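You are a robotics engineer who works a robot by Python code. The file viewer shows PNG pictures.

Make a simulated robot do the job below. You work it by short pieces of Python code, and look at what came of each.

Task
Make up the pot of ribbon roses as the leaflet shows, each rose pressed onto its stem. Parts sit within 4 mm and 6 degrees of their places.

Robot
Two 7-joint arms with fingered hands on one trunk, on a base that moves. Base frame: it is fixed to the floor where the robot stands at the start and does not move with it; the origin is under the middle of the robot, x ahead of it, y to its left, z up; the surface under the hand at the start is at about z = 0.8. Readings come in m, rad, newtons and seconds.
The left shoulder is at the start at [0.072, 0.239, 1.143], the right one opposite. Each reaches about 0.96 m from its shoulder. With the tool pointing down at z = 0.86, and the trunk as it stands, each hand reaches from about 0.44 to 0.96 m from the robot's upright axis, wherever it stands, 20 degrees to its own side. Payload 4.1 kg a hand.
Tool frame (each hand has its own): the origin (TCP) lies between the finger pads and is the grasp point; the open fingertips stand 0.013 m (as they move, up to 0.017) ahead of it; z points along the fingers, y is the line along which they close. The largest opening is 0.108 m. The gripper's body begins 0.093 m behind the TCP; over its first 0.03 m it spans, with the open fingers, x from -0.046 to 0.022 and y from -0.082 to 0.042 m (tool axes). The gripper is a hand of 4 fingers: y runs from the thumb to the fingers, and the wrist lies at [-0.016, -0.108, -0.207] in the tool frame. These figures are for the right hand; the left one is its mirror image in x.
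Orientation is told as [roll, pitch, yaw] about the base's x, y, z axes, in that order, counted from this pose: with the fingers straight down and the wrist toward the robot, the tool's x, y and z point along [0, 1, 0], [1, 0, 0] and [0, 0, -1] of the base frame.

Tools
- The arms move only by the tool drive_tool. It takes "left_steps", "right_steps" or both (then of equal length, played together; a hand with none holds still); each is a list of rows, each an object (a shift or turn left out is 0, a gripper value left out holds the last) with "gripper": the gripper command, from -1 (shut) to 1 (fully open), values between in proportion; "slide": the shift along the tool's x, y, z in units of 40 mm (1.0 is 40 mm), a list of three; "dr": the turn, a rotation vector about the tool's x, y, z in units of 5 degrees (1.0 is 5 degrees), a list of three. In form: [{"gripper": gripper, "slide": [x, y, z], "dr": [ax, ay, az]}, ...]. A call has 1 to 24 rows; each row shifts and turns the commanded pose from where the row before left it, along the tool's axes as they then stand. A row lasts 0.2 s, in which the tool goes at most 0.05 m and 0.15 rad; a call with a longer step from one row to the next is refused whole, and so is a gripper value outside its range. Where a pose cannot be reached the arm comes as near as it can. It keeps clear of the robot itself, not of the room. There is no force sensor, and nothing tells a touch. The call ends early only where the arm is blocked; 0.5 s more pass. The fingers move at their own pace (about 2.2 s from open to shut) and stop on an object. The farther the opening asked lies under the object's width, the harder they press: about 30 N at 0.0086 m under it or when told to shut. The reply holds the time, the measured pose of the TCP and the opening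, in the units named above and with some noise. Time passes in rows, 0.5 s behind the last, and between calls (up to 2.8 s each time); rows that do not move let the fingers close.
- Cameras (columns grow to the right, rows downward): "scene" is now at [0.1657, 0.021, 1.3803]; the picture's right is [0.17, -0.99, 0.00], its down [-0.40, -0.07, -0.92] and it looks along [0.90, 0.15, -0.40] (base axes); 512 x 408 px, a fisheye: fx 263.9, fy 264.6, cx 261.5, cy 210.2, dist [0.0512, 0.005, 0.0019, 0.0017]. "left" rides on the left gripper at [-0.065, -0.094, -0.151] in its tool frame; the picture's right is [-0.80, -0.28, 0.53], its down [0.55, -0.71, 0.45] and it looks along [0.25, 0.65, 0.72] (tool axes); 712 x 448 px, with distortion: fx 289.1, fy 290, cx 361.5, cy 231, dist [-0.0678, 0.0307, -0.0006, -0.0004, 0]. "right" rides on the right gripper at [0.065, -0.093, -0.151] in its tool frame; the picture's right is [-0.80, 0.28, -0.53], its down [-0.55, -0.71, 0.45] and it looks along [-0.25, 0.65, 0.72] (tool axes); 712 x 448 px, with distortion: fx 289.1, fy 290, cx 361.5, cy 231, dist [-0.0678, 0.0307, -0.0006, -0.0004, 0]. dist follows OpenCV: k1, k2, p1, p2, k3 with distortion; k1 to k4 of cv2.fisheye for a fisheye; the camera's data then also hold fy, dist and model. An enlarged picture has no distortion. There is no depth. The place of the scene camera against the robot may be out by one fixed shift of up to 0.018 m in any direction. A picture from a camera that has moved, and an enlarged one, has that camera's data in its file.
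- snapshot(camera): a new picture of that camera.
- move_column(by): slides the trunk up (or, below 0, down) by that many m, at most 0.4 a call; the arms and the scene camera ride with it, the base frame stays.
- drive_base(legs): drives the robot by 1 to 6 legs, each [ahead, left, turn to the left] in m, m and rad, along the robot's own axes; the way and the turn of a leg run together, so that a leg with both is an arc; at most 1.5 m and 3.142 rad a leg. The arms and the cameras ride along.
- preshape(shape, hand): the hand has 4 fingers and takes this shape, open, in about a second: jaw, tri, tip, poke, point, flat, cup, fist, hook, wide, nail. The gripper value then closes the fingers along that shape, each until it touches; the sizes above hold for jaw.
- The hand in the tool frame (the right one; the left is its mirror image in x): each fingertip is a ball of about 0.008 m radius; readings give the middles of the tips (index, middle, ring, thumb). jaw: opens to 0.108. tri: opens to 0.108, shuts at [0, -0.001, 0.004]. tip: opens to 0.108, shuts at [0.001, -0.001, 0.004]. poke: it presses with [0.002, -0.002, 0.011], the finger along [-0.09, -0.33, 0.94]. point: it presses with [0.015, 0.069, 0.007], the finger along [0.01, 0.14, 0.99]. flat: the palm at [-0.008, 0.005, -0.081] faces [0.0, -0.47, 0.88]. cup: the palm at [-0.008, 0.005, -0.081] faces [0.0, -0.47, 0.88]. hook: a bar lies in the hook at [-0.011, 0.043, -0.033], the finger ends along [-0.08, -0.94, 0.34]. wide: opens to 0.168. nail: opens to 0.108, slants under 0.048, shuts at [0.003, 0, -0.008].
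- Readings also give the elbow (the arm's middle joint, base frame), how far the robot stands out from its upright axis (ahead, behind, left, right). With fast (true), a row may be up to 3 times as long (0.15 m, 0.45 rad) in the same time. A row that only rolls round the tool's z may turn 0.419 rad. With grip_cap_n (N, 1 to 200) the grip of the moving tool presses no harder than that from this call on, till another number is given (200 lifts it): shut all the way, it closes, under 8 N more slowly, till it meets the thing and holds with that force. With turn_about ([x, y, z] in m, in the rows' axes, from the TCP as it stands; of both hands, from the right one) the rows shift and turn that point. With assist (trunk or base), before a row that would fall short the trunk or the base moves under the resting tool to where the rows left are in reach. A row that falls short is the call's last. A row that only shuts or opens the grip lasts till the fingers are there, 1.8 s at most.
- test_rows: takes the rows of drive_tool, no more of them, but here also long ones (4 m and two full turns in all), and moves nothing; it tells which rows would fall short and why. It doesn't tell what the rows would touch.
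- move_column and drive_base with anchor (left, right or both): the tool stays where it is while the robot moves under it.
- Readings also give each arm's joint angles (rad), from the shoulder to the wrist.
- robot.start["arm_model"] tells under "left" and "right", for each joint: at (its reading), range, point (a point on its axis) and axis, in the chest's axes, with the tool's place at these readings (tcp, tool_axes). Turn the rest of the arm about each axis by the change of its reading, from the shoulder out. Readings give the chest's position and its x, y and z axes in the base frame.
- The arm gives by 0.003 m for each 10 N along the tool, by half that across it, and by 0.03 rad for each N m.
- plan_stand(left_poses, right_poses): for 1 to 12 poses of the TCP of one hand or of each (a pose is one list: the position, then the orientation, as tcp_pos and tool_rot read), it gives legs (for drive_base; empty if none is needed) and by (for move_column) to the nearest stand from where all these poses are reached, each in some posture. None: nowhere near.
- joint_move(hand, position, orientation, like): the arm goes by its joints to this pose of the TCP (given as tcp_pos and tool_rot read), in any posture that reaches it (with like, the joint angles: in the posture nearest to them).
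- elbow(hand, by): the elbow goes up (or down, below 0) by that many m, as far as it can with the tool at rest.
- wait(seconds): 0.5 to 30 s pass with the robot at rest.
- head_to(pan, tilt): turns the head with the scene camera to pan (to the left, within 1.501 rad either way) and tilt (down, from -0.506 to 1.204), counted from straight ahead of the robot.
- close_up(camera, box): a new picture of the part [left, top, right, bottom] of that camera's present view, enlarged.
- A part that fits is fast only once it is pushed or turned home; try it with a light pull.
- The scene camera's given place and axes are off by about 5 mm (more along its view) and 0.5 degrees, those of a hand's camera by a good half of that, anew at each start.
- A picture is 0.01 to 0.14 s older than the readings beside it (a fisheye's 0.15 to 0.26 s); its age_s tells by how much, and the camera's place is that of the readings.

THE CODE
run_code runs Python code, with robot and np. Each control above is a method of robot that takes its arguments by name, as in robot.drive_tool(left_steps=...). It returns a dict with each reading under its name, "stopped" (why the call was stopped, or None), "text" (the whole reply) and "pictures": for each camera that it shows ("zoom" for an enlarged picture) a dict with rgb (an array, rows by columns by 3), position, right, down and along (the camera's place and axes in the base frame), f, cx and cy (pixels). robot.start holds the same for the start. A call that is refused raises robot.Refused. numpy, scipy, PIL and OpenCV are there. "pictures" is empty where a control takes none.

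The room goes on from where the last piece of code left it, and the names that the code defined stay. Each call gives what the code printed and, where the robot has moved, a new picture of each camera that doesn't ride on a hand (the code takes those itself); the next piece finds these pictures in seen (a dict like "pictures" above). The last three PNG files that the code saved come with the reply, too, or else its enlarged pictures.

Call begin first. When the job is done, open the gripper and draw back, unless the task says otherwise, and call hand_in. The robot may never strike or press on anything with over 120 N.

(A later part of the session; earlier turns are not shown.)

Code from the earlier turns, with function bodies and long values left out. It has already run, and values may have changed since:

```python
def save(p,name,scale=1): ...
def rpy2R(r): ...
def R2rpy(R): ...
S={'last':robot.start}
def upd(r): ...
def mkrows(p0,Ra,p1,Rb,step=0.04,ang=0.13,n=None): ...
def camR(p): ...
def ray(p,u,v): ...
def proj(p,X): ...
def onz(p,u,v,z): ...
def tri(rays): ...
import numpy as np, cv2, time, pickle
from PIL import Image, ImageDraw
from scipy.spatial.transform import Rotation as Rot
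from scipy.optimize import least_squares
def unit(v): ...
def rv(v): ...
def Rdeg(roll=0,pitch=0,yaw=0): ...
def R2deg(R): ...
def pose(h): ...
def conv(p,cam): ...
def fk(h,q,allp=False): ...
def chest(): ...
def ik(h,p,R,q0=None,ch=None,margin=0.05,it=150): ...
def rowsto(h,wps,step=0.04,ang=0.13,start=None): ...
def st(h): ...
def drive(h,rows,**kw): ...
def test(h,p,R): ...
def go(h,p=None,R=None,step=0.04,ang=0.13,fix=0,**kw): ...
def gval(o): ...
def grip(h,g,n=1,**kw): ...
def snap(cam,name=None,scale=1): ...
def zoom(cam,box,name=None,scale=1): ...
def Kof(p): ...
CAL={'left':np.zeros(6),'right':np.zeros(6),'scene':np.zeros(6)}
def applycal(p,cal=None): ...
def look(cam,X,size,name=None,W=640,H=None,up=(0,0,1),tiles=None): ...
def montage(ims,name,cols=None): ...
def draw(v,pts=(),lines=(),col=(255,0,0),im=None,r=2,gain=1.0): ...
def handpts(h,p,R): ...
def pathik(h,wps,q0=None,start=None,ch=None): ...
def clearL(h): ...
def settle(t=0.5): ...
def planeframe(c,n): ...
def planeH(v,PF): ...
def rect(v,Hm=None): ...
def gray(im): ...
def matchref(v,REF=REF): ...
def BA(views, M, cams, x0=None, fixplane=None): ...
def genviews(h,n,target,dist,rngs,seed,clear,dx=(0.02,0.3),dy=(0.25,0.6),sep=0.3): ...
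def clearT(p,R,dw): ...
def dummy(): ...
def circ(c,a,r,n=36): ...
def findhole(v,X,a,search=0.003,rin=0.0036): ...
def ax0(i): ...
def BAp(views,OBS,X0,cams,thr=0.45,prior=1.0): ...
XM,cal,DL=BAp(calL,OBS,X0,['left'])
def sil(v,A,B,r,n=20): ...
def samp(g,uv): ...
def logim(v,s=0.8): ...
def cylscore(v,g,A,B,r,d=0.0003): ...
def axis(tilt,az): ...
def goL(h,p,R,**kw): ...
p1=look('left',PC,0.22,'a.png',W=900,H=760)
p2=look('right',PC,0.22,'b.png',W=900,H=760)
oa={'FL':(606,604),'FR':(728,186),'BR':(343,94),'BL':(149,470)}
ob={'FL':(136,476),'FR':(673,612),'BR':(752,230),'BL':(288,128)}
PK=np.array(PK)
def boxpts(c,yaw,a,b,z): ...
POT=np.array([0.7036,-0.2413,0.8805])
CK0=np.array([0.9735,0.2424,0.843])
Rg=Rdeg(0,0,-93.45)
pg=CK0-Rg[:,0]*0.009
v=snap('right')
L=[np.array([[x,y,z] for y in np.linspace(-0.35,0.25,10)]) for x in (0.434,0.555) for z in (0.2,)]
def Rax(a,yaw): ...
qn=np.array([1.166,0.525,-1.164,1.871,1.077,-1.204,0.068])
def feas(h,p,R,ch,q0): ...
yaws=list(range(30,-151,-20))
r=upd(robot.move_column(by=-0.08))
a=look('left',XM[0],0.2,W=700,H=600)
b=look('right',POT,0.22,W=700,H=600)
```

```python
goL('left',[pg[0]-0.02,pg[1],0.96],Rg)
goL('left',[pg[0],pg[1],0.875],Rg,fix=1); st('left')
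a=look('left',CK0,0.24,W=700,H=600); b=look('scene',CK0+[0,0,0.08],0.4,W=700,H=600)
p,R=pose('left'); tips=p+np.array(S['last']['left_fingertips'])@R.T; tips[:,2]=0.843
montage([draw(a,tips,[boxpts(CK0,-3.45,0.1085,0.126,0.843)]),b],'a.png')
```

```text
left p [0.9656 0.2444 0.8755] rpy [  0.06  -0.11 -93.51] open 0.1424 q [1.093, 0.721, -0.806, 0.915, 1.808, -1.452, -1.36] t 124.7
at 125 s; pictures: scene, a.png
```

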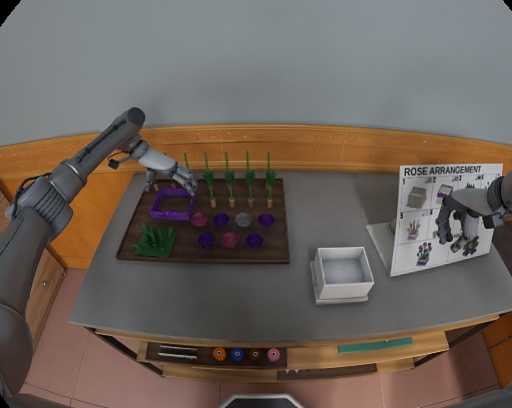

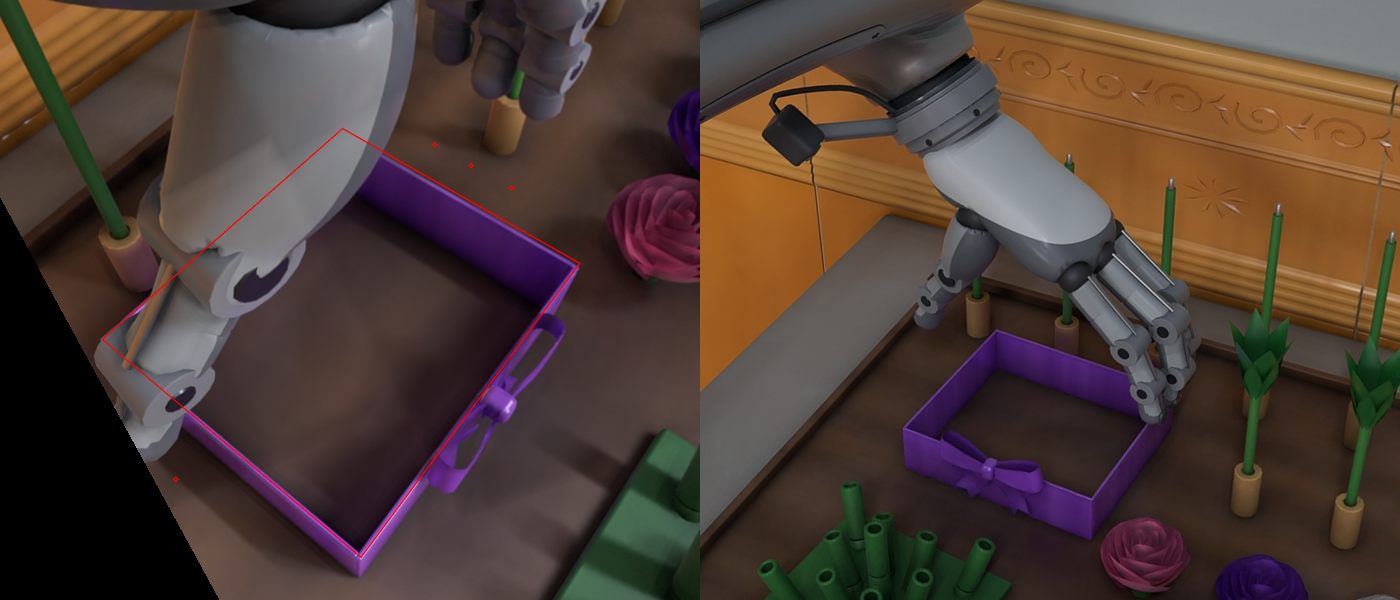

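```python
pg[2]=0.830
go('left',pg,Rg,step=0.015); st('left'); settle(); st('left')
go('left',pg,Rg); st('left')
r=grip('left',0.2,n=6,grip_cap_n=8); print(r['left_opening'],r['left_fingertips']); st('left')
go('left',pose('left')[0]+[0,0,0.04],step=0.01); settle(); st('left'); print(S['last']['left_fingertips'])
a=look('left',CK0+[0,0,0.04],0.24,W=700,H=600); b=look('scene',CK0+[0,0,0.04],0.24,W=700,H=600)
montage([draw(a,[],[boxpts(CK0,-3.45,0.1085,0.126,0.883)]),b],'a.png')
```

```text
left p [0.9636 0.2397 0.8317] rpy [  0.06  -0.11 -93.51] open 0.1424 q [1.061, 0.661, -0.805, 0.827, 1.777, -1.421, -1.431] t 126.0
left p [0.9639 0.2395 0.8318] rpy [  0.06  -0.06 -93.51] open 0.1424 q [1.061, 0.661, -0.806, 0.827, 1.777, -1.421, -1.431] t 126.5
left p [0.9645 0.2443 0.8303] rpy [  0.06   0.   -93.28] open 0.1424 q [1.059, 0.663, -0.803, 0.82, 1.777, -1.424, -1.44] t 127.6
0.1255 [[-0.0085, 0.0708, -0.0016], [0.0099, 0.07, -0.0012], [0.0274, 0.0704, -0.0043], [0.008, -0.0692, -0.0023]]
left p [0.9636 0.244  0.8314] rpy [ -0.06   0.11 -93.28] open 0.1255 q [1.061, 0.663, -0.805, 0.822, 1.775, -1.426, -1.436] t 129.9
left p [0.9622 0.2442 0.8701] rpy [ -0.06   0.34 -93.33] open 0.1251 q [1.073, 0.717, -0.787, 0.932, 1.782, -1.456, -1.349] t 131.9
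[[-0.0085, 0.0708, -0.0016], [0.0091, 0.0702, -0.0001], [0.0272, 0.071, -0.0049], [0.008, -0.0692, -0.0023]]
at 132 s; pictures: scene, a.png
```

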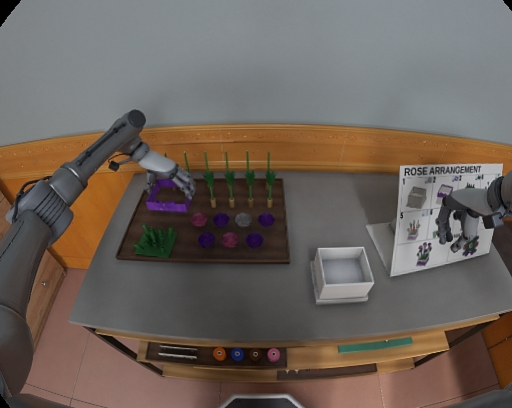

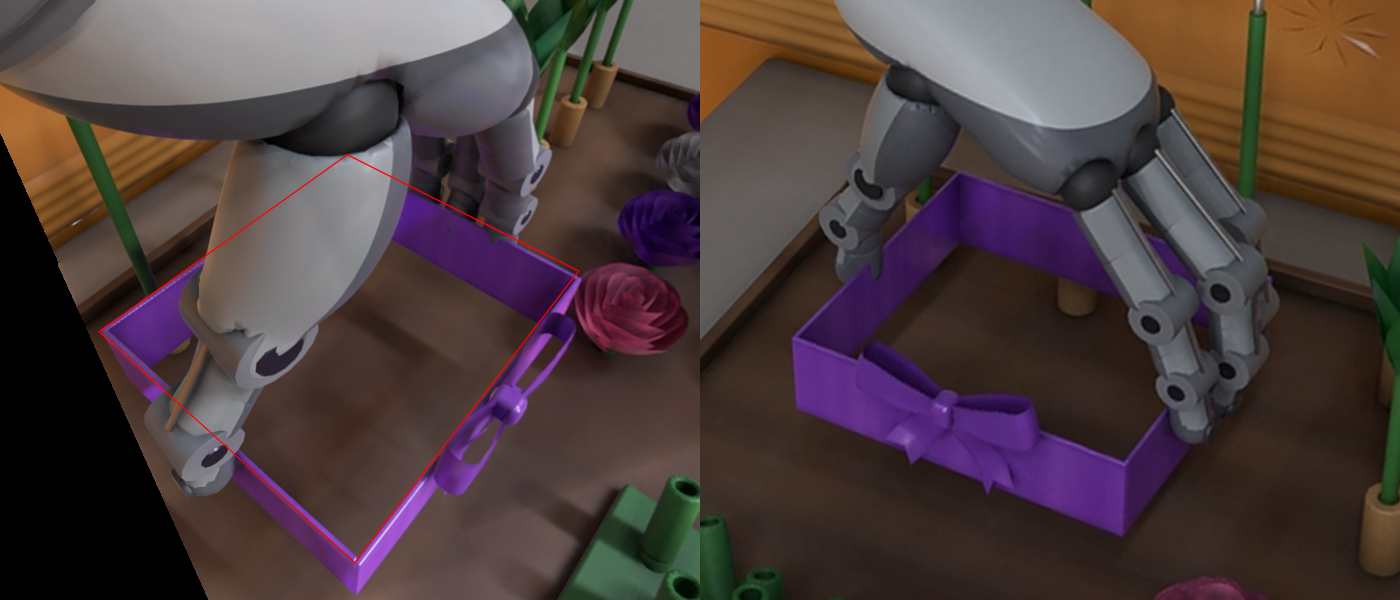

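```python
goL('right',[0.63,-0.47,1.02],Rdeg(0,5,35)); st('right')
Rp=Rdeg(0,0,-90)
drive('left',rowsto('left',[([0.95,0.244,0.96],Rg),([0.76,0.16,0.98],Rp),([0.695,-0.2413,0.96],Rp)],step=0.03))
go('left',[0.695,-0.2413,0.915],Rp,step=0.015); settle(); st('left'); print(S['last']['left_fingertips'])
Q=POT+[0,0,0.02]
a=look('left',Q,0.22,'a.png',W=900,H=800); b=look('right',Q,0.22,'b.png',W=900,H=800); c=look('scene',Q,0.22,'c.png',W=700,H=600)
```

```text
right hand would fall short: row 1, 2 (row 1: joint 7 at its end (1 is at the shoulder); short by 0.004 m and 0.035 rad; another posture of the arm reaches the last pose; with assist the robot looks for a place from which the rows are in reach)
right fingertips at the last pose, as now bent (base fr
right p [ 0.6443 -0.4186  1.0378] rpy [-9.74 10.08 10.49] open 0.0101 q [0.431, 1.885, -0.386, 2.281, -1.7, 1.073, -2.567] t 131.9
left p [ 0.6961 -0.2402  0.914 ] rpy [  0.29   0.11 -89.95] open 0.1251 q [1.122, 0.271, -1.176, 1.894, 1.066, -1.134, 0.162] t 140.6
[[-0.0085, 0.0708, -0.0016], [0.0107, 0.0708, -0.0005], [0.0272, 0.071, -0.0049], [0.0083, -0.0679, -0.0031]]
at 141 s; pictures: scene, a.png, b.png, c.png
```

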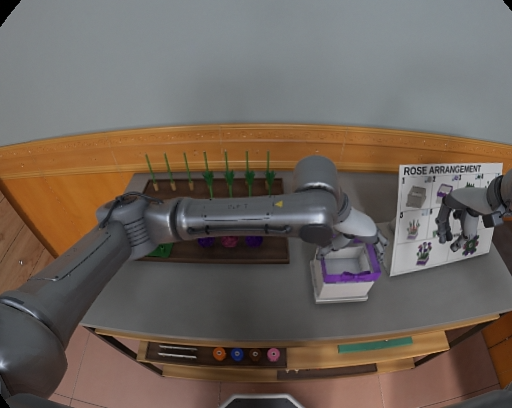

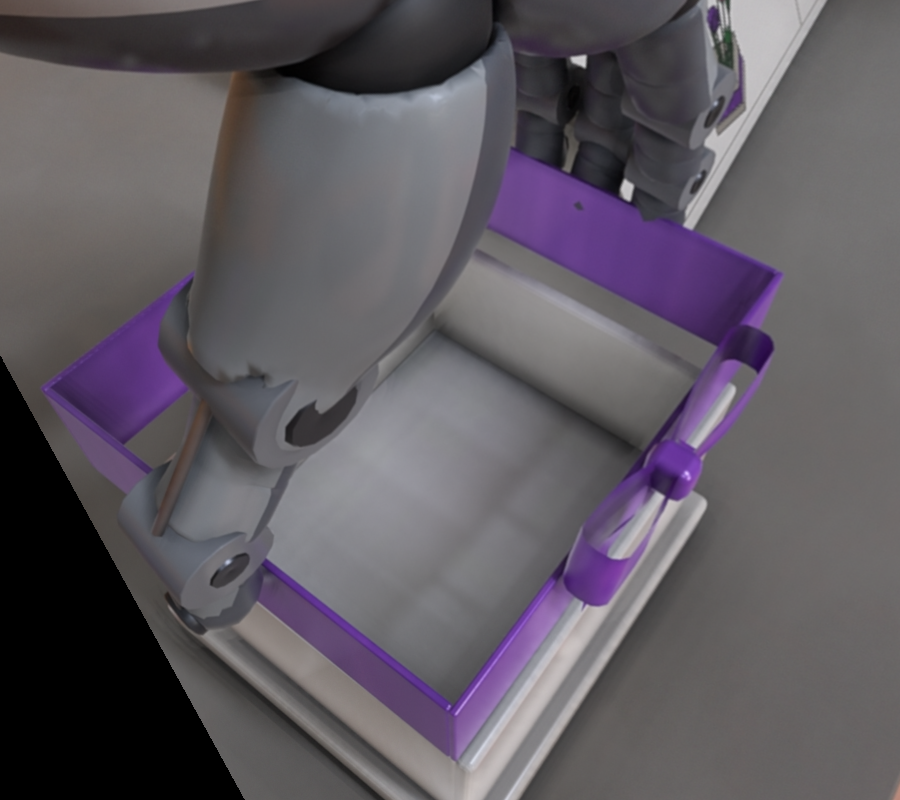

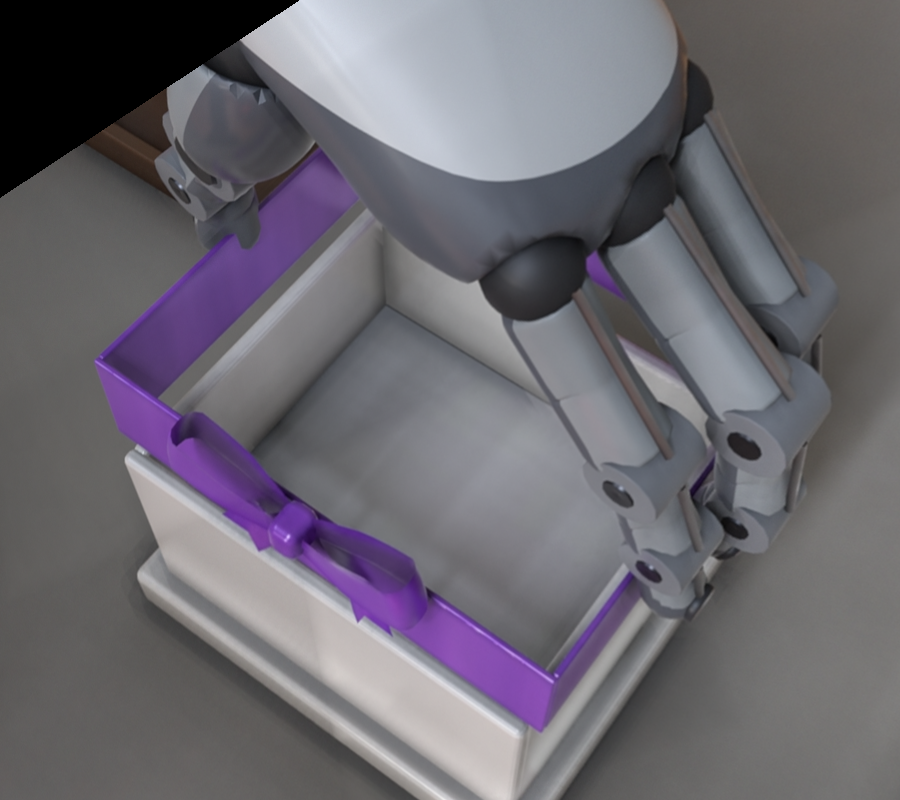

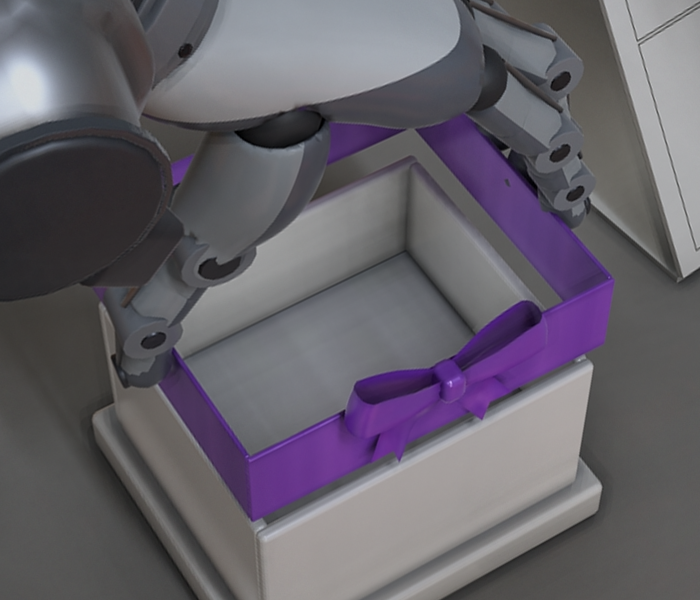

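```python
SG={'FL':(-1,1),'FR':(-1,-1),'BR':(1,-1),'BL':(1,1)}
def corner(k,a,b,z): return np.array([SG[k][0]*a/2,SG[k][1]*b/2,z])
def fitobjs(views,obs,objs,sig=0.4,verbose=True):
    """objs: name->(p,R,prior sd(6)); obs: (view idx, obj, local pt, uv). per-view camera corrections with priors"""
    names=list(objs); n=len(names)
    cs={'left':np.r_[[0.0007]*3,[0.002]*3],'right':np.r_[[0.0012]*3,[0.003]*3],'scene':np.r_[[0.006]*3,[0.008]*3]}
    def un(x):
        O={k:(objs[k][0]+x[6*i:6*i+3],rv(x[6*i+3:6*i+6])@objs[k][1]) for i,k in enumerate(names)}
        V=[applycal(v,CAL[v['cam']]+x[6*(n+j):6*(n+j+1)]) for j,v in enumerate(views)]; return O,V
    def res(x):
        O,V=un(x); e=[]
        for j,k,L,uv in obs:
            X=O[k][0]+O[k][1]@L; e.append((proj(V[j],X)[0]-uv)/V[j]['f']*np.linalg.norm(X-V[j]['position'])*1000/sig)
        return np.concatenate(e+[x[6*i:6*i+6]/np.array(objs[k][2]) for i,k in enumerate(names)]+[x[6*(n+j):6*(n+j+1)]/cs[v['cam']] for j,v in enumerate(views)])
    s=least_squares(res,np.zeros(6*(n+len(views))),x_scale=0.001,loss='soft_l1',f_scale=1.5)
    if verbose: print('res mm',(s.fun[:2*len(obs)]*sig).round(1)); print(s.x[6*n:].reshape(-1,6))
    return un(s.x)+(s.x[6*n:].reshape(-1,6),)
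pt=lambda k:corner(k,0.1025,0.1193,0); pf=lambda k:corner(k,0.096,0.113,-0.045)
ct=lambda k:corner(k,0.1085,0.126,0.032); cb=lambda k:corner(k,0.1085,0.126,0)
obs=[(0,'c',ct('FL'),(453,713)),(0,'c',ct('FR'),(782,273)),(0,'c',ct('BL'),(43,389)),(0,'c',cb('FL'),(457,761)),
(1,'c',ct('FL'),(96,360)),(1,'c',ct('FR'),(555,681)),(1,'c',cb('FR'),(543,731)),(1,'c',cb('FL'),(122,431)),
(2,'c',ct('FL'),(249,460)),(2,'c',ct('FR'),(613,278)),(2,'c',cb('FL'),(252,521)),(2,'c',cb('FR'),(603,346)),
(0,'p',pt('FL'),(466,766)),(0,'p',pf('BR'),(438,332)),(1,'p',pt('FL'),(133,459)),(1,'p',pt('FR'),(522,733)),(1,'p',pf('BL'),(386,305)),
(2,'p',pt('FL'),(262,532)),(2,'p',pt('FR'),(586,364)),(2,'p',pt('BR'),(413,160)),(2,'p',pf('BR'),(407,251))]
obs+=[(3,'p',pt(k),oa[k]) for k in oa]+[(4,'p',pt(k),ob[k]) for k in ob]+[(3,'p',pf('BR'),(358,220)),(4,'p',pf('BR'),(706,334)),(4,'p',pf('BL'),(309,243))]
O,V,D=fitobjs([a,b,c,p1,p2],obs,{'p':(POT,np.eye(3),[.01,.01,.01,1e-4,1e-4,.05]),'c':(POT+[0,0,0.014],np.eye(3),[.02]*3+[.2]*3)})
for k in O: print(k,O[k][0],Rot.from_matrix(O[k][1]).as_euler('xyz',degrees=True))
def wire(o,a_,b_,z): return o[0]+boxpts([0,0],0,a_,b_,z)@o[1].T
ims=[draw(v,[],[wire(O['c'],0.1085,0.126,0),wire(O['c'],0.1085,0.126,0.032)],im=draw(v,[],[wire(O['p'],0.104,0.121,-0.001),wire(O['p'],0.096,0.113,-0.045)],col=(0,255,0))) for v in V[:2]]
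montage(ims,'a.png')
```

```text
res mm [ 0.5  0.2  0.3  0.3  0.9  0.1 -0.4 -0.3 -0.   0.1  0.  -0.4 -0.1 -0.1 -0.2  0.1 -0.  -0.3 -0.2  0.6  0.2 -0.4 -0.5 -0.7 -0.1 -0.  -1.4 -0.3 -0.2  0.1  0.2
 -0.4  0.4  0.9 -0.   1.6  0.5  0.7 -0.1 -0.4  0.1 -0.   0.1  0.1  0.3  0.2 -0.3  0.1 -0.2 -0.1 -0.2 -0.2  0.1  0.1 -0.  -0.6 -0.3 -0.2  0.1 -0.3  0.3  0.2
  0.2  0.5]
[[ 0.0006 -0.0004  0.0014  0.0003 -0.0007  0.0006]
 [ 0.     -0.0017  0.001  -0.0008  0.0015 -0.0027]
 [-0.0006  0.0022  0.0002  0.0037  0.0037  0.0024]
 [ 0.      0.0001 -0.0004  0.0005 -0.0001  0.0007]
 [ 0.0009 -0.0011 -0.002   0.001   0.001  -0.0003]]
p [ 0.7035 -0.2402  0.8828] [0.0004 0.0002 0.0054]
c [ 0.7072 -0.2419  0.8916] [ 0.8079  0.6633 -0.4296]
at 141 s; pictures: a.png
```

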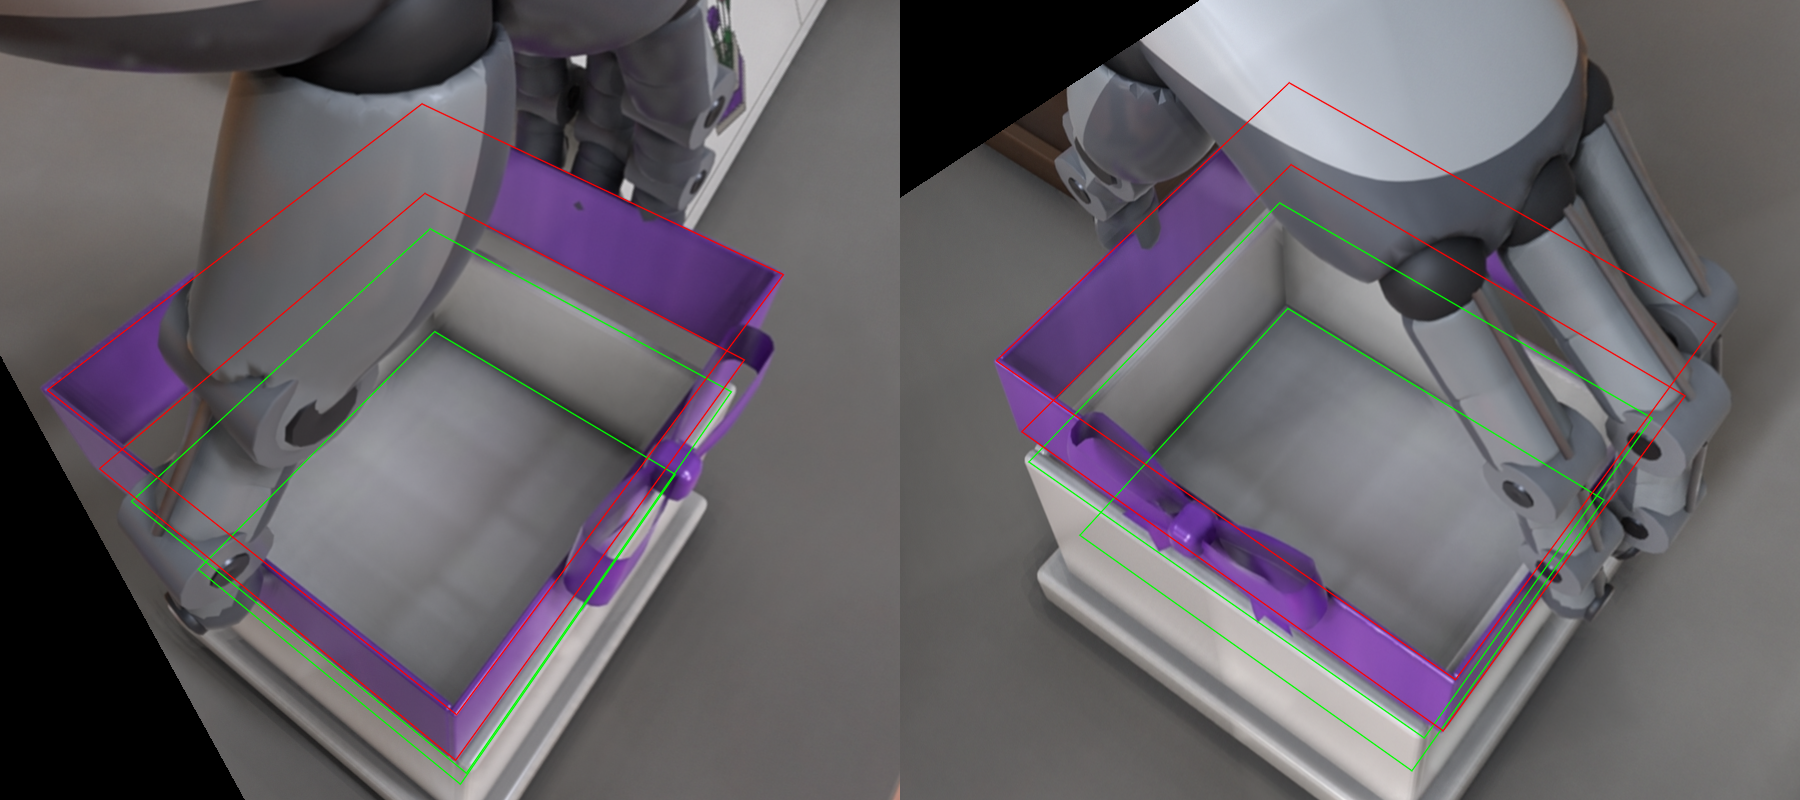

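```python
p,R=pose('left')
Lc=R.T@(O['c'][0]-p); Rc_=R.T@O['c'][1]
Rt=O['p'][1]@Rc_.T; ptg=O['p'][0]+[0,0,0.006]-Rt@Lc
print('target',ptg,R2deg(Rt))
def err(h,p,R):
    p0,R0_=pose(h); return (p0-p)*1000,np.degrees(Rot.from_matrix(R0_@R.T).as_rotvec())
go('left',ptg,Rt); print(*err('left',ptg,Rt)); settle(1); print(*err('left',ptg,Rt))
for i in range(3):
    go('left',ptg,Rt); print(*err('left',ptg,Rt)); settle(); print('  ',*err('left',ptg,Rt))
dummy()
```

```text
target [ 0.6921 -0.2383  0.9111] [  0.9429  -0.6984 -89.518 ]
[1.7943 0.4227 1.0455] [-0.1644  0.3684  0.0743]
[1.6689 0.3574 0.8455] [-0.1644  0.3684  0.0743]
[-1.2651 -1.9689 -0.9545] [-0.1602 -0.0899  0.0805]
   [-1.2051 -1.7782 -0.9545] [-0.1602 -0.0899  0.0805]
[0.314  0.05   0.6455] [-0.046  -0.0886 -0.4352]
   [0.2487 0.1754 0.6455] [-0.046  -0.0886 -0.4352]
[0.3741 0.2408 0.1455] [ 0.0684 -0.0305  0.0224]
   [ 0.2876  1.6309 -1.2545] [ 0.0684 -0.0305  0.0224]
at 146 s; pictures: scene, z.png
```

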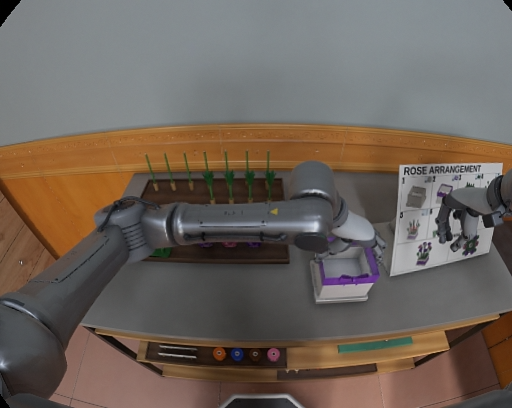

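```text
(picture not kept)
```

```python
lib=r'''
CMD={h:pose(h) for h in ('left','right')}
LOG={'left':[],'right':[]}
def drive(h,rows,**kw):
    for i in range(0,len(rows),24):
        ch=rows[i:i+24]
        r=upd(robot.drive_tool(**{h+'_steps':ch},**kw))
        p,R=CMD[h]
        for w in ch:
            p=p+R@np.array(w.get('slide',[0,0,0]))*0.04; R=R@rv(np.array(w.get('dr',[0,0,0]))*np.radians(5))
        CMD[h]=(p,R)
        if r['stopped']:
            print('STOPPED',r['stopped']); CMD[h]=pose(h); LOG[h]=[]; return r
        pm,Rm=pose(h); LOG[h].append(np.r_[pm-p,Rot.from_matrix(Rm@R.T).as_rotvec()])
        if np.linalg.norm(pm-p)>0.006: print('LAG',h,pm-p,r['text'][:200])
    return r
def rowsto(h,wps,step=0.04,ang=0.13,start=None):
    p,R=start if start is not None else CMD[h]; rows=[]
    for p1,R1 in wps:
        p1=np.array(p1,float); rows+=mkrows(p,R,p1,R1,step,ang); p,R=p1,R1
    return rows
def go(h,p=None,R=None,step=0.04,ang=0.13,**kw):
    p0,Ra=CMD[h]; p=p0 if p is None else np.array(p,float); R=Ra if R is None else R
    return drive(h,rowsto(h,[(p,R)],step,ang),**kw)
def shift(h,d,step=0.01,**kw): return go(h,CMD[h][0]+np.array(d,float),step=step,**kw)
def rebase(h,n=8):
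    e=np.mean(LOG[h][-n:],0); p,R=CMD[h]; CMD[h]=(p+e[:3],rv(e[3:])@R); LOG[h]=[x-e for x in LOG[h]]; return e
def lag(h): return ((pose(h)[0]-CMD[h][0])*1000).round(1)
'''
open('lib4.py','w').write(lib); exec(lib)
knot=O['c'][0]+[-0.06,0,0.032]
def shiftpx(g0,g1):
    c=np.float32([[[g0.shape[1]/2,g0.shape[0]/2]]]); c2,_,_=cv2.calcOpticalFlowPyrLK(g0,g1,c,None,winSize=(81,81),maxLevel=3); return (c2-c)[0,0]
rawbox=None
u=proj(snap('right'),knot)[0]; box=[u[0]-40,u[1]-30,u[0]+40,u[1]+30]
z0=zoom('right',box); g0=gray(z0['rgb']); s=np.linalg.norm(knot-z0['position']); p0=CMD['left'][0].copy()
for d in [(0,.5,0)]*4+[(0,-.5,0)]*4+[(.5,0,0)]*3+[(-.5,0,0)]*3:
    shift('left',np.array(d)/1000); z=zoom('right',box)
    ex=proj(z0,knot+CMD['left'][0]-p0)[0]-proj(z0,knot)[0]
    k=1/np.linalg.norm(proj(z0,knot+[0,0.001,0])[0]-proj(z0,knot)[0])
    print(((CMD['left'][0]-p0)*1000).round(1),'expected',(ex*k).round(2),'seen',(shiftpx(g0,gray(z['rgb']))*k).round(2),'lag',lag('left'))
save(z,'a.png',0.4)
```

```text
[0.  0.5 0. ] expected [-0.35 -0.35] seen [0.09 0.03] lag [ 0.  -0.5  0.1]
[0. 1. 0.] expected [-0.71 -0.71] seen [-1.54 -0.13] lag [-1.1  0.1  1.7]
[0.  1.5 0. ] expected [-1.06 -1.06] seen [-1.56 -0.2 ] lag [-0.6 -0.4  1.9]
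[0. 2. 0.] expected [-1.41 -1.42] seen [-2.35 -0.9 ] lag [-1.4 -0.4  1.8]
[0.  1.5 0. ] expected [-1.06 -1.06] seen [-2.25 -0.86] lag [-1.3 -0.   1.8]
[0. 1. 0.] expected [-0.71 -0.71] seen [-2.39  0.25] lag [-3.3  0.1  1.7]
[0.  0.5 0. ] expected [-0.35 -0.35] seen [-1.37  0.72] lag [-2.3  0.   1.8]
[0. 0. 0.] expected [0. 0.] seen [-1.51  0.56] lag [-2.4  0.7  1.8]
[0.5 0.  0. ] expected [ 0.41 -0.19] seen [-0.65  0.07] lag [-1.7 -0.2  1.3]
[1. 0. 0.] expected [ 0.83 -0.39] seen [-0.56  0.03] lag [-2.3 -0.2  1.4]
[1.5 0.  0. ] expected [ 1.24 -0.58] seen [ 0.3  -0.37] lag [-2.  -0.5  1.7]
[1. 0. 0.] expected [ 0.83 -0.39] seen [-0.51 -0.06] lag [-1.2 -0.9  1.6]
[0.5 0.  0. ] expected [ 0.41 -0.19] seen [0.25 0.69] lag [-2.  -1.   2.4]
[0. 0. 0.] expected [0. 0.] seen [0.22 0.66] lag [-1.4 -0.8  2.4]
at 156 s; pictures: scene, a.png
```

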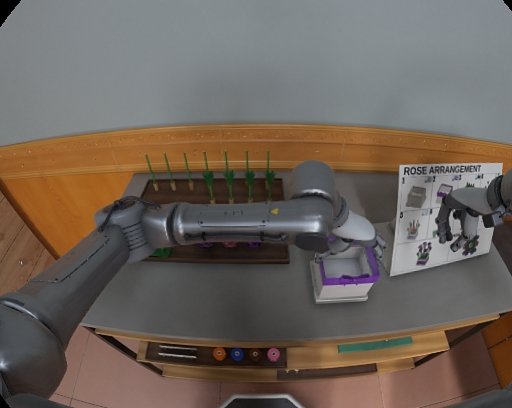

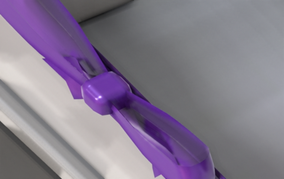

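```python
print(rebase('left',14)); 
go('left',ptg+[0,0,-0.003],Rt); settle(); print(lag('left'))
a2=look('left',Q,0.22,W=900,H=800); b2=look('right',Q,0.22,W=900,H=800); c2_=look('scene',Q,0.22,W=700,H=600)
def track(v0,uv0,v1,uv1,win=31):
    c,ok,e=cv2.calcOpticalFlowPyrLK(gray(v0['rgb']),gray(v1['rgb']),np.float32([[uv0]]),np.float32([[uv1]]),winSize=(win,win),maxLevel=1,flags=cv2.OPTFLOW_USE_INITIAL_FLOW); return c[0,0]
p,R=pose('left'); Oc=(p+R@Lc,R@Rc_)
V2=[applycal(v,CAL[v['cam']]+d) for v,d in zip([a2,b2,c2_],D)]
Image.fromarray(draw(V2[0],[],[wire(Oc,0.1085,0.126,0),wire(Oc,0.1085,0.126,0.032)],im=draw(V2[0],[],[wire(O['p'],0.104,0.121,-0.001),wire(O['p'],0.096,0.113,-0.045)],col=(0,255,0)))).save('a.png')
ims=[look('left',O['p'][0]+pt('FL'),0.04,W=450),look('right',O['p'][0]+pt('FL'),0.04,W=450),look('right',O['p'][0]+pt('FR'),0.04,W=450),look('scene',O['p'][0]+pt('FL'),0.04,W=450),look('scene',O['p'][0]+pt('FR'),0.04,W=450),look('scene',O['p'][0]+pt('BR'),0.04,W=450)]
montage([np.clip(v['rgb']*1.4,0,255).astype(np.uint8) for v in ims],'b.png',3)
```

```text
[-0.0016 -0.0003  0.0017  0.      0.      0.    ]
[ 0.3 -0.9 -0.8]
at 157 s; pictures: scene, a.png, b.png
```

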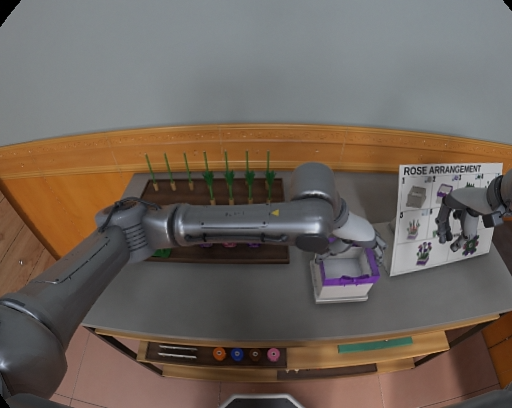

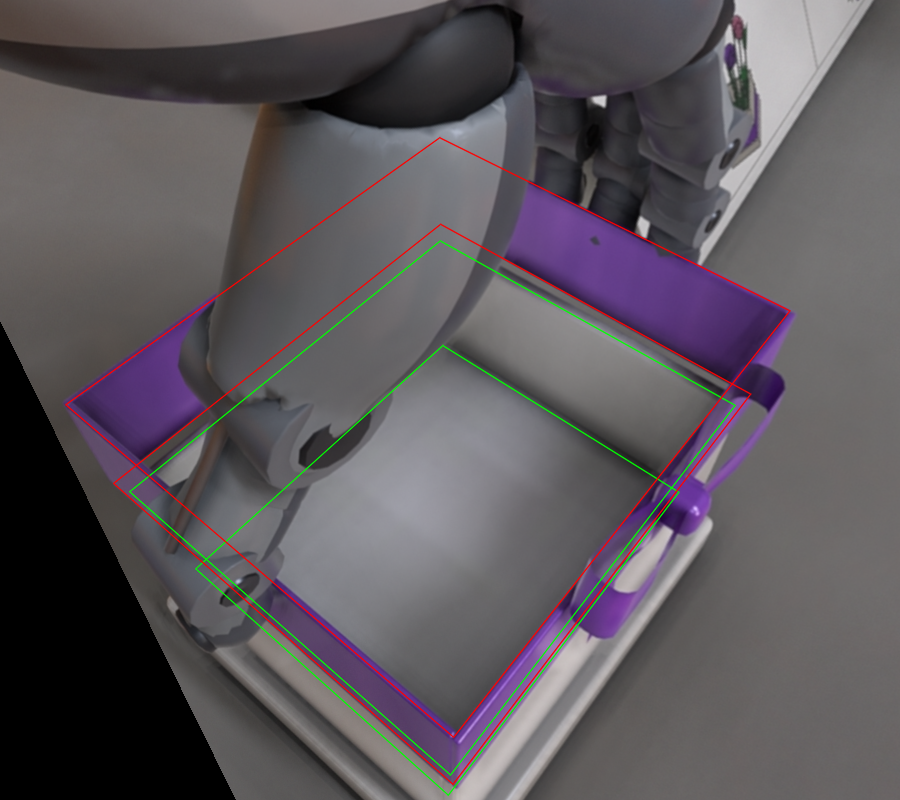

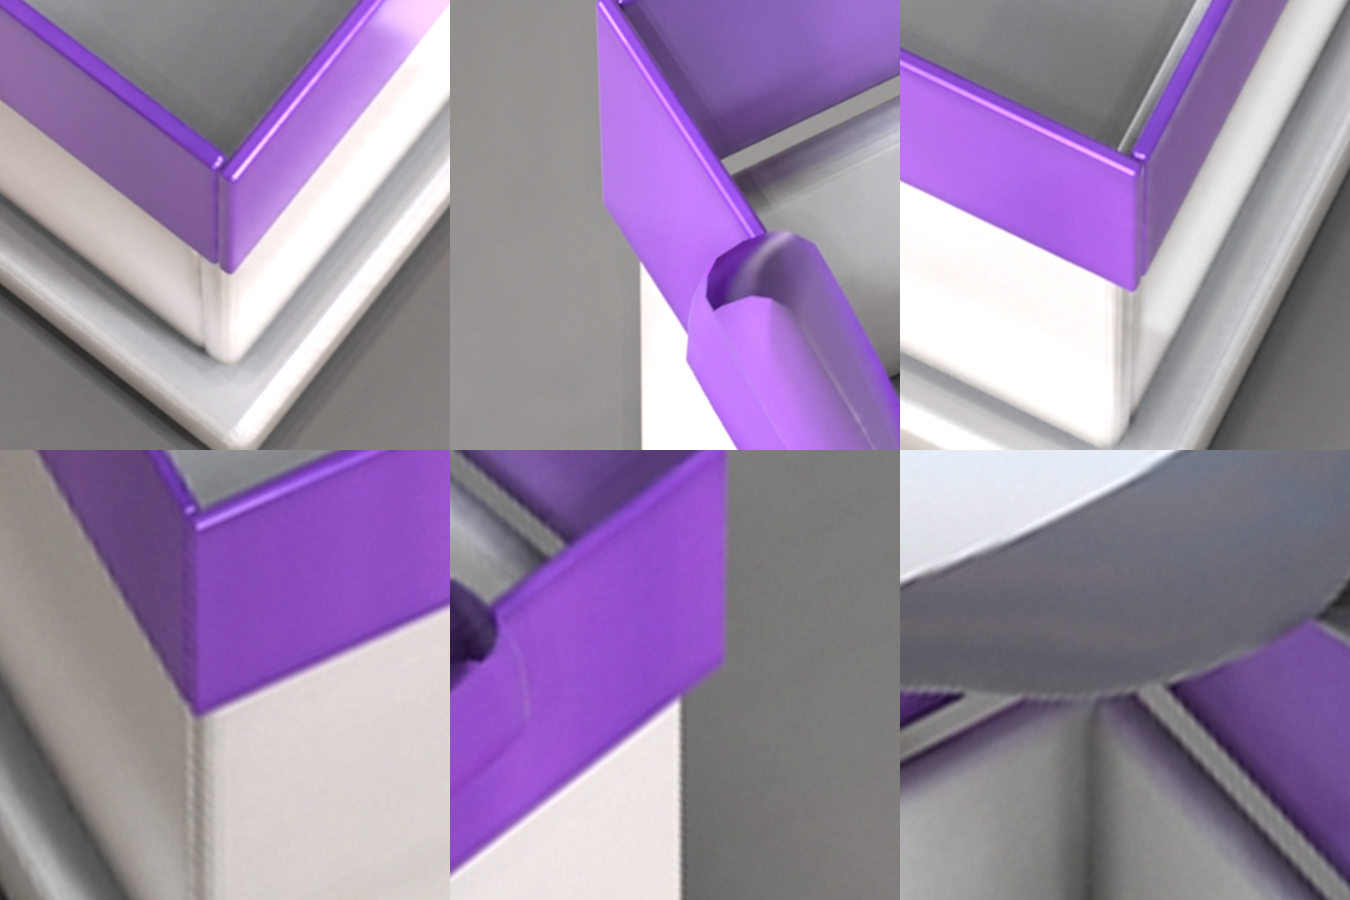

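```python
shift('left',[0,0.0003,-0.012],step=0.002); settle(); print(lag('left'),S['last']['left_fingertips'])
def two(Q,size,name='a.png',cams=('right','scene'),W=600,H=520,gain=1.3):
    vs=[look(cm,Q,size,W=W,H=H) for cm in cams]
    montage([np.clip(v['rgb']*gain,0,255).astype(np.uint8) for v in vs],name); return vs
two(POT,0.22);
```

```text
[ 0.8 -1.3  0.2] [[-0.0097, 0.0724, -0.0021], [0.0102, 0.0705, 0.0], [0.0269, 0.0717, -0.005], [0.0077, -0.068, -0.003]]
at 160 s; pictures: scene, a.png
```

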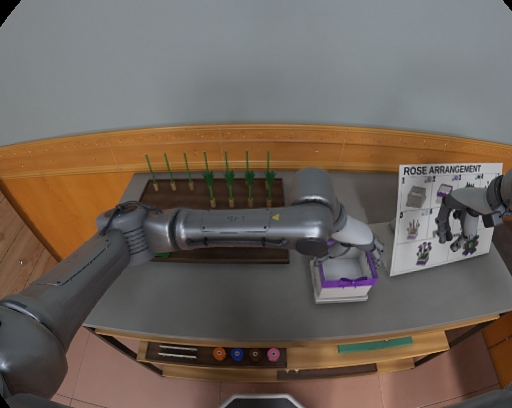

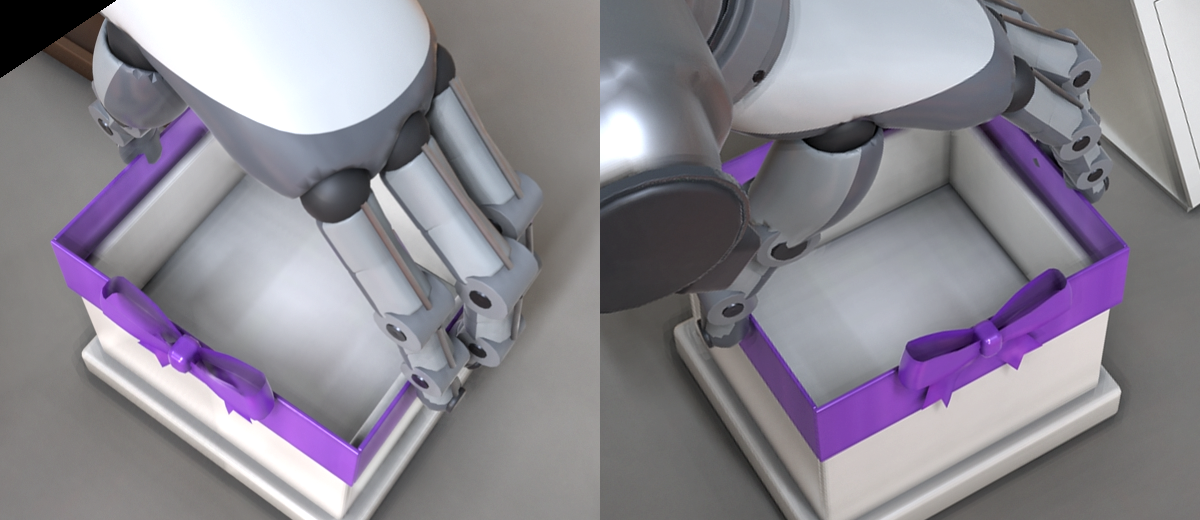

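```python
shift('left',[0,0.0003,-0.018],step=0.003); settle(); print(lag('left'),S['last']['left_fingertips'])
v1=two(POT,0.22)
r=grip('left',0.72,n=3); print(r['left_opening']); settle()
shift('left',[0,0,0.06],step=0.015)
v2=two(POT,0.22)
montage([np.clip(v['rgb']*1.3,0,255).astype(np.uint8) for v in v1+v2],'a.png',2)
```

```text
[-0.8 -0.6  0.2] [[-0.0097, 0.0724, -0.0021], [0.0092, 0.0705, 0.0], [0.0269, 0.0717, -0.005], [0.0083, -0.0696, -0.0029]]
0.1438
at 165 s; pictures: scene, a.png
```

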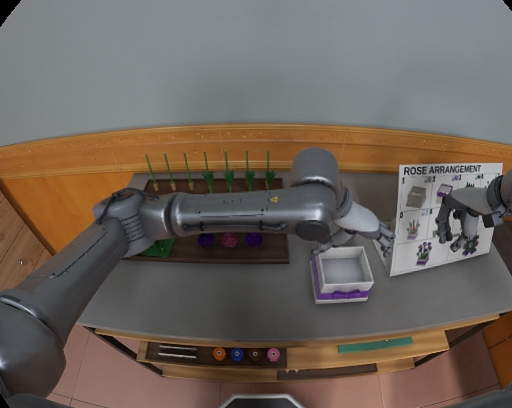

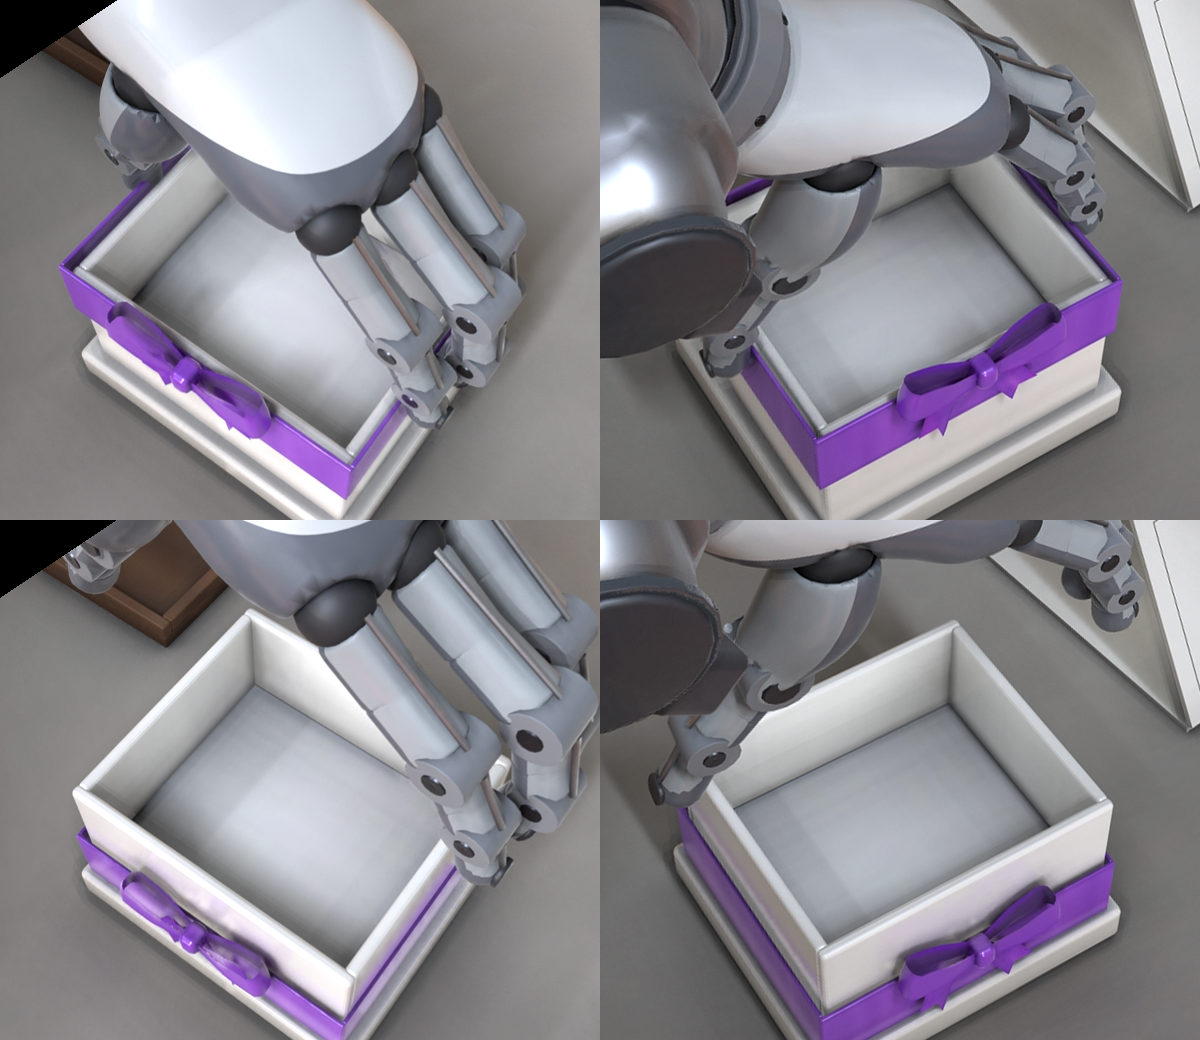

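```python
go('left',[0.70,-0.10,1.02],Rdeg(0,0,-70))
upd(robot.preshape(shape='tri',hand='left')); r=grip('left',gval(0.028)); print(r['left_opening'],r['left_fingertips'])
Rg=Rdeg(0,0,-50); pg=XM[0].copy(); pg[2]=0.865; pg-=Rg[:,1]*0.001
goL('left',pg+[0,0,0.10],Rg); goL('left',pg+[0,0,0.025],Rg,step=0.02); print(lag('left')); st('left')
a=look('left',XM[0],0.14,W=650,H=600); b=look('scene',XM[0],0.14,W=650,H=600)
p,R=pose('left'); tips=p+np.array(S['last']['left_fingertips'])@R.T
montage([draw(a,np.r_[XM,tips],gain=1.2),draw(b,np.r_[XM,tips],gain=1.5)],'a.png')
```

```text
0.0293 [[-0.0097, 0.0202, 0.0044], [0.0099, 0.0205, 0.0044], [0.0272, -0.0076, -0.0613], [0.0013, -0.0212, 0.0021]]
[-0.3  3.4  1.9]
left p [0.8211 0.2711 0.8919] rpy [ -0.06  -0.11 -49.68] open 0.0278 q [0.579, 1.22, -0.703, 2.014, 1.33, -0.915, -0.075] t 174.9
at 175 s; pictures: scene, a.png
```

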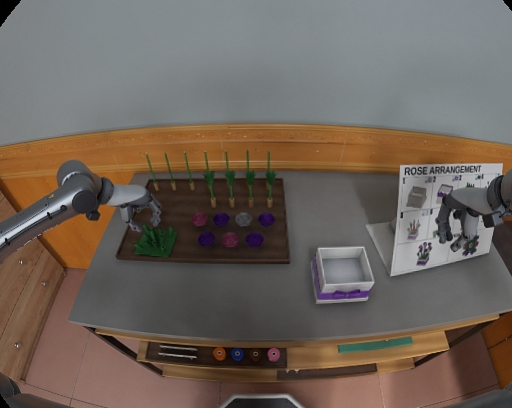

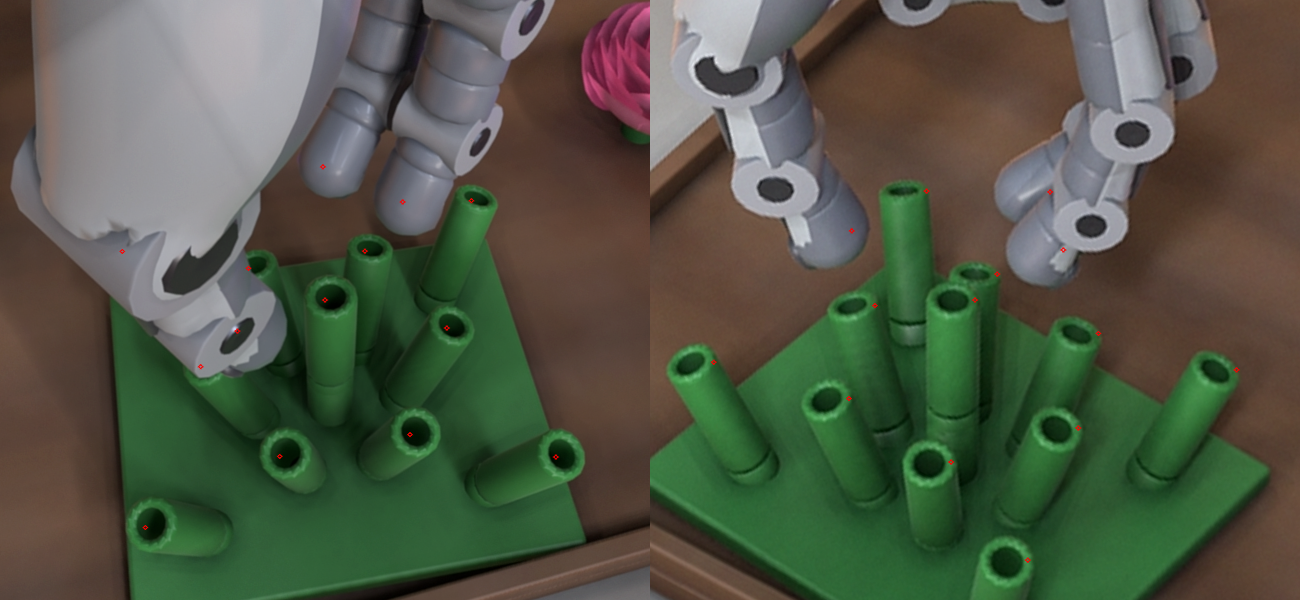

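```python
POT=O['p'][0].copy()
def ax1(i,yaw=-5.6):
    az=[0,30,-30,90,-90,150,-150,52,-52,128,-128][i]
    return axis([0,16.2,16.2,16.2,16.2,16.2,16.2,20.4,20.4,20.4,20.4][i],az+yaw)
bb=applycal(b,D[2]); ho=[findhole(bb,XM[i],ax1(i),search=0.003) for i in range(11)]; print([round(float(s),2) for _,s in ho])
pc_obs=[(POT+pt('FL'),(262,532)),(POT+pt('FR'),(586,364)),(POT+pt('BR'),(413,160)),(POT+pf('BR'),(407,251))]
def res(x):
    q=applycal(b,x); q2=applycal(c,x)
    e=[(proj(q,XM[i])[0]-u)/q['f']*800 for i,(u,s) in enumerate(ho) if s>0.5]+[(proj(q2,X)[0]-u)/q2['f']*800*1.5 for X,u in pc_obs]
    return np.r_[np.concatenate(e),x[:3]/0.008,x[3:]/0.008]
s=least_squares(res,np.zeros(6),x_scale=0.001); print(s.x,s.fun.round(1)); CAL['scene']=s.x.copy()
rebase('left',2); go('left',pg+[0,0,0.012],Rg); print(lag('left')); go('left',pg,Rg,step=0.006); print(lag('left'))
r=grip('left',-1,n=5,grip_cap_n=12); print(r['left_opening'],r['left_fingertips'])
shift('left',[0,0,0.05],step=0.01); settle(); print(S['last']['left_opening'],S['last']['left_fingertips'])
a=look('left',XM[0]+[0,0,0.03],0.16,W=650,H=600); b=look('scene',XM[0]+[0,0,0.03],0.16,W=650,H=600)
montage([draw(a,XM+[0,0,0.05],gain=1.2),draw(b,XM+[0,0,0.05],gain=1.5)],'a.png')
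```

```text
[0.83, 0.46, 0.66, 0.65, 0.89, 0.85, 0.92, 0.42, 0.77, 0.77, 0.9]
[-0.0041  0.0064  0.001   0.0102  0.0099  0.0039] [ 0.2 -0.1  0.1  0.1  0.1  0.1  0.2 -0.   0.1 -0.1  0.2 -0.1  0.1 -0.   0.1 -0.1  0.2 -0.2  0.4  2.   0.8 -0.3 -1.  -1.1 -0.6 -0.1 -0.5  0.8  0.1  1.3  1.2
  0.5]
[-0.5 -1.4 -1.3]
[-0.6  0.4 -1.7]
0.0036 [[-0.0089, 0.0063, 0.0037], [0.0089, 0.0069, 0.0039], [0.0274, -0.0065, -0.0689], [-0.0011, -0.0103, 0.0023]]
0.0023 [[-0.0089, 0.0063, 0.0037], [0.0104, 0.0064, 0.0033], [0.0271, -0.0049, -0.0708], [-0.0005, -0.0092, 0.0015]]
at 181 s; pictures: scene, a.png
```

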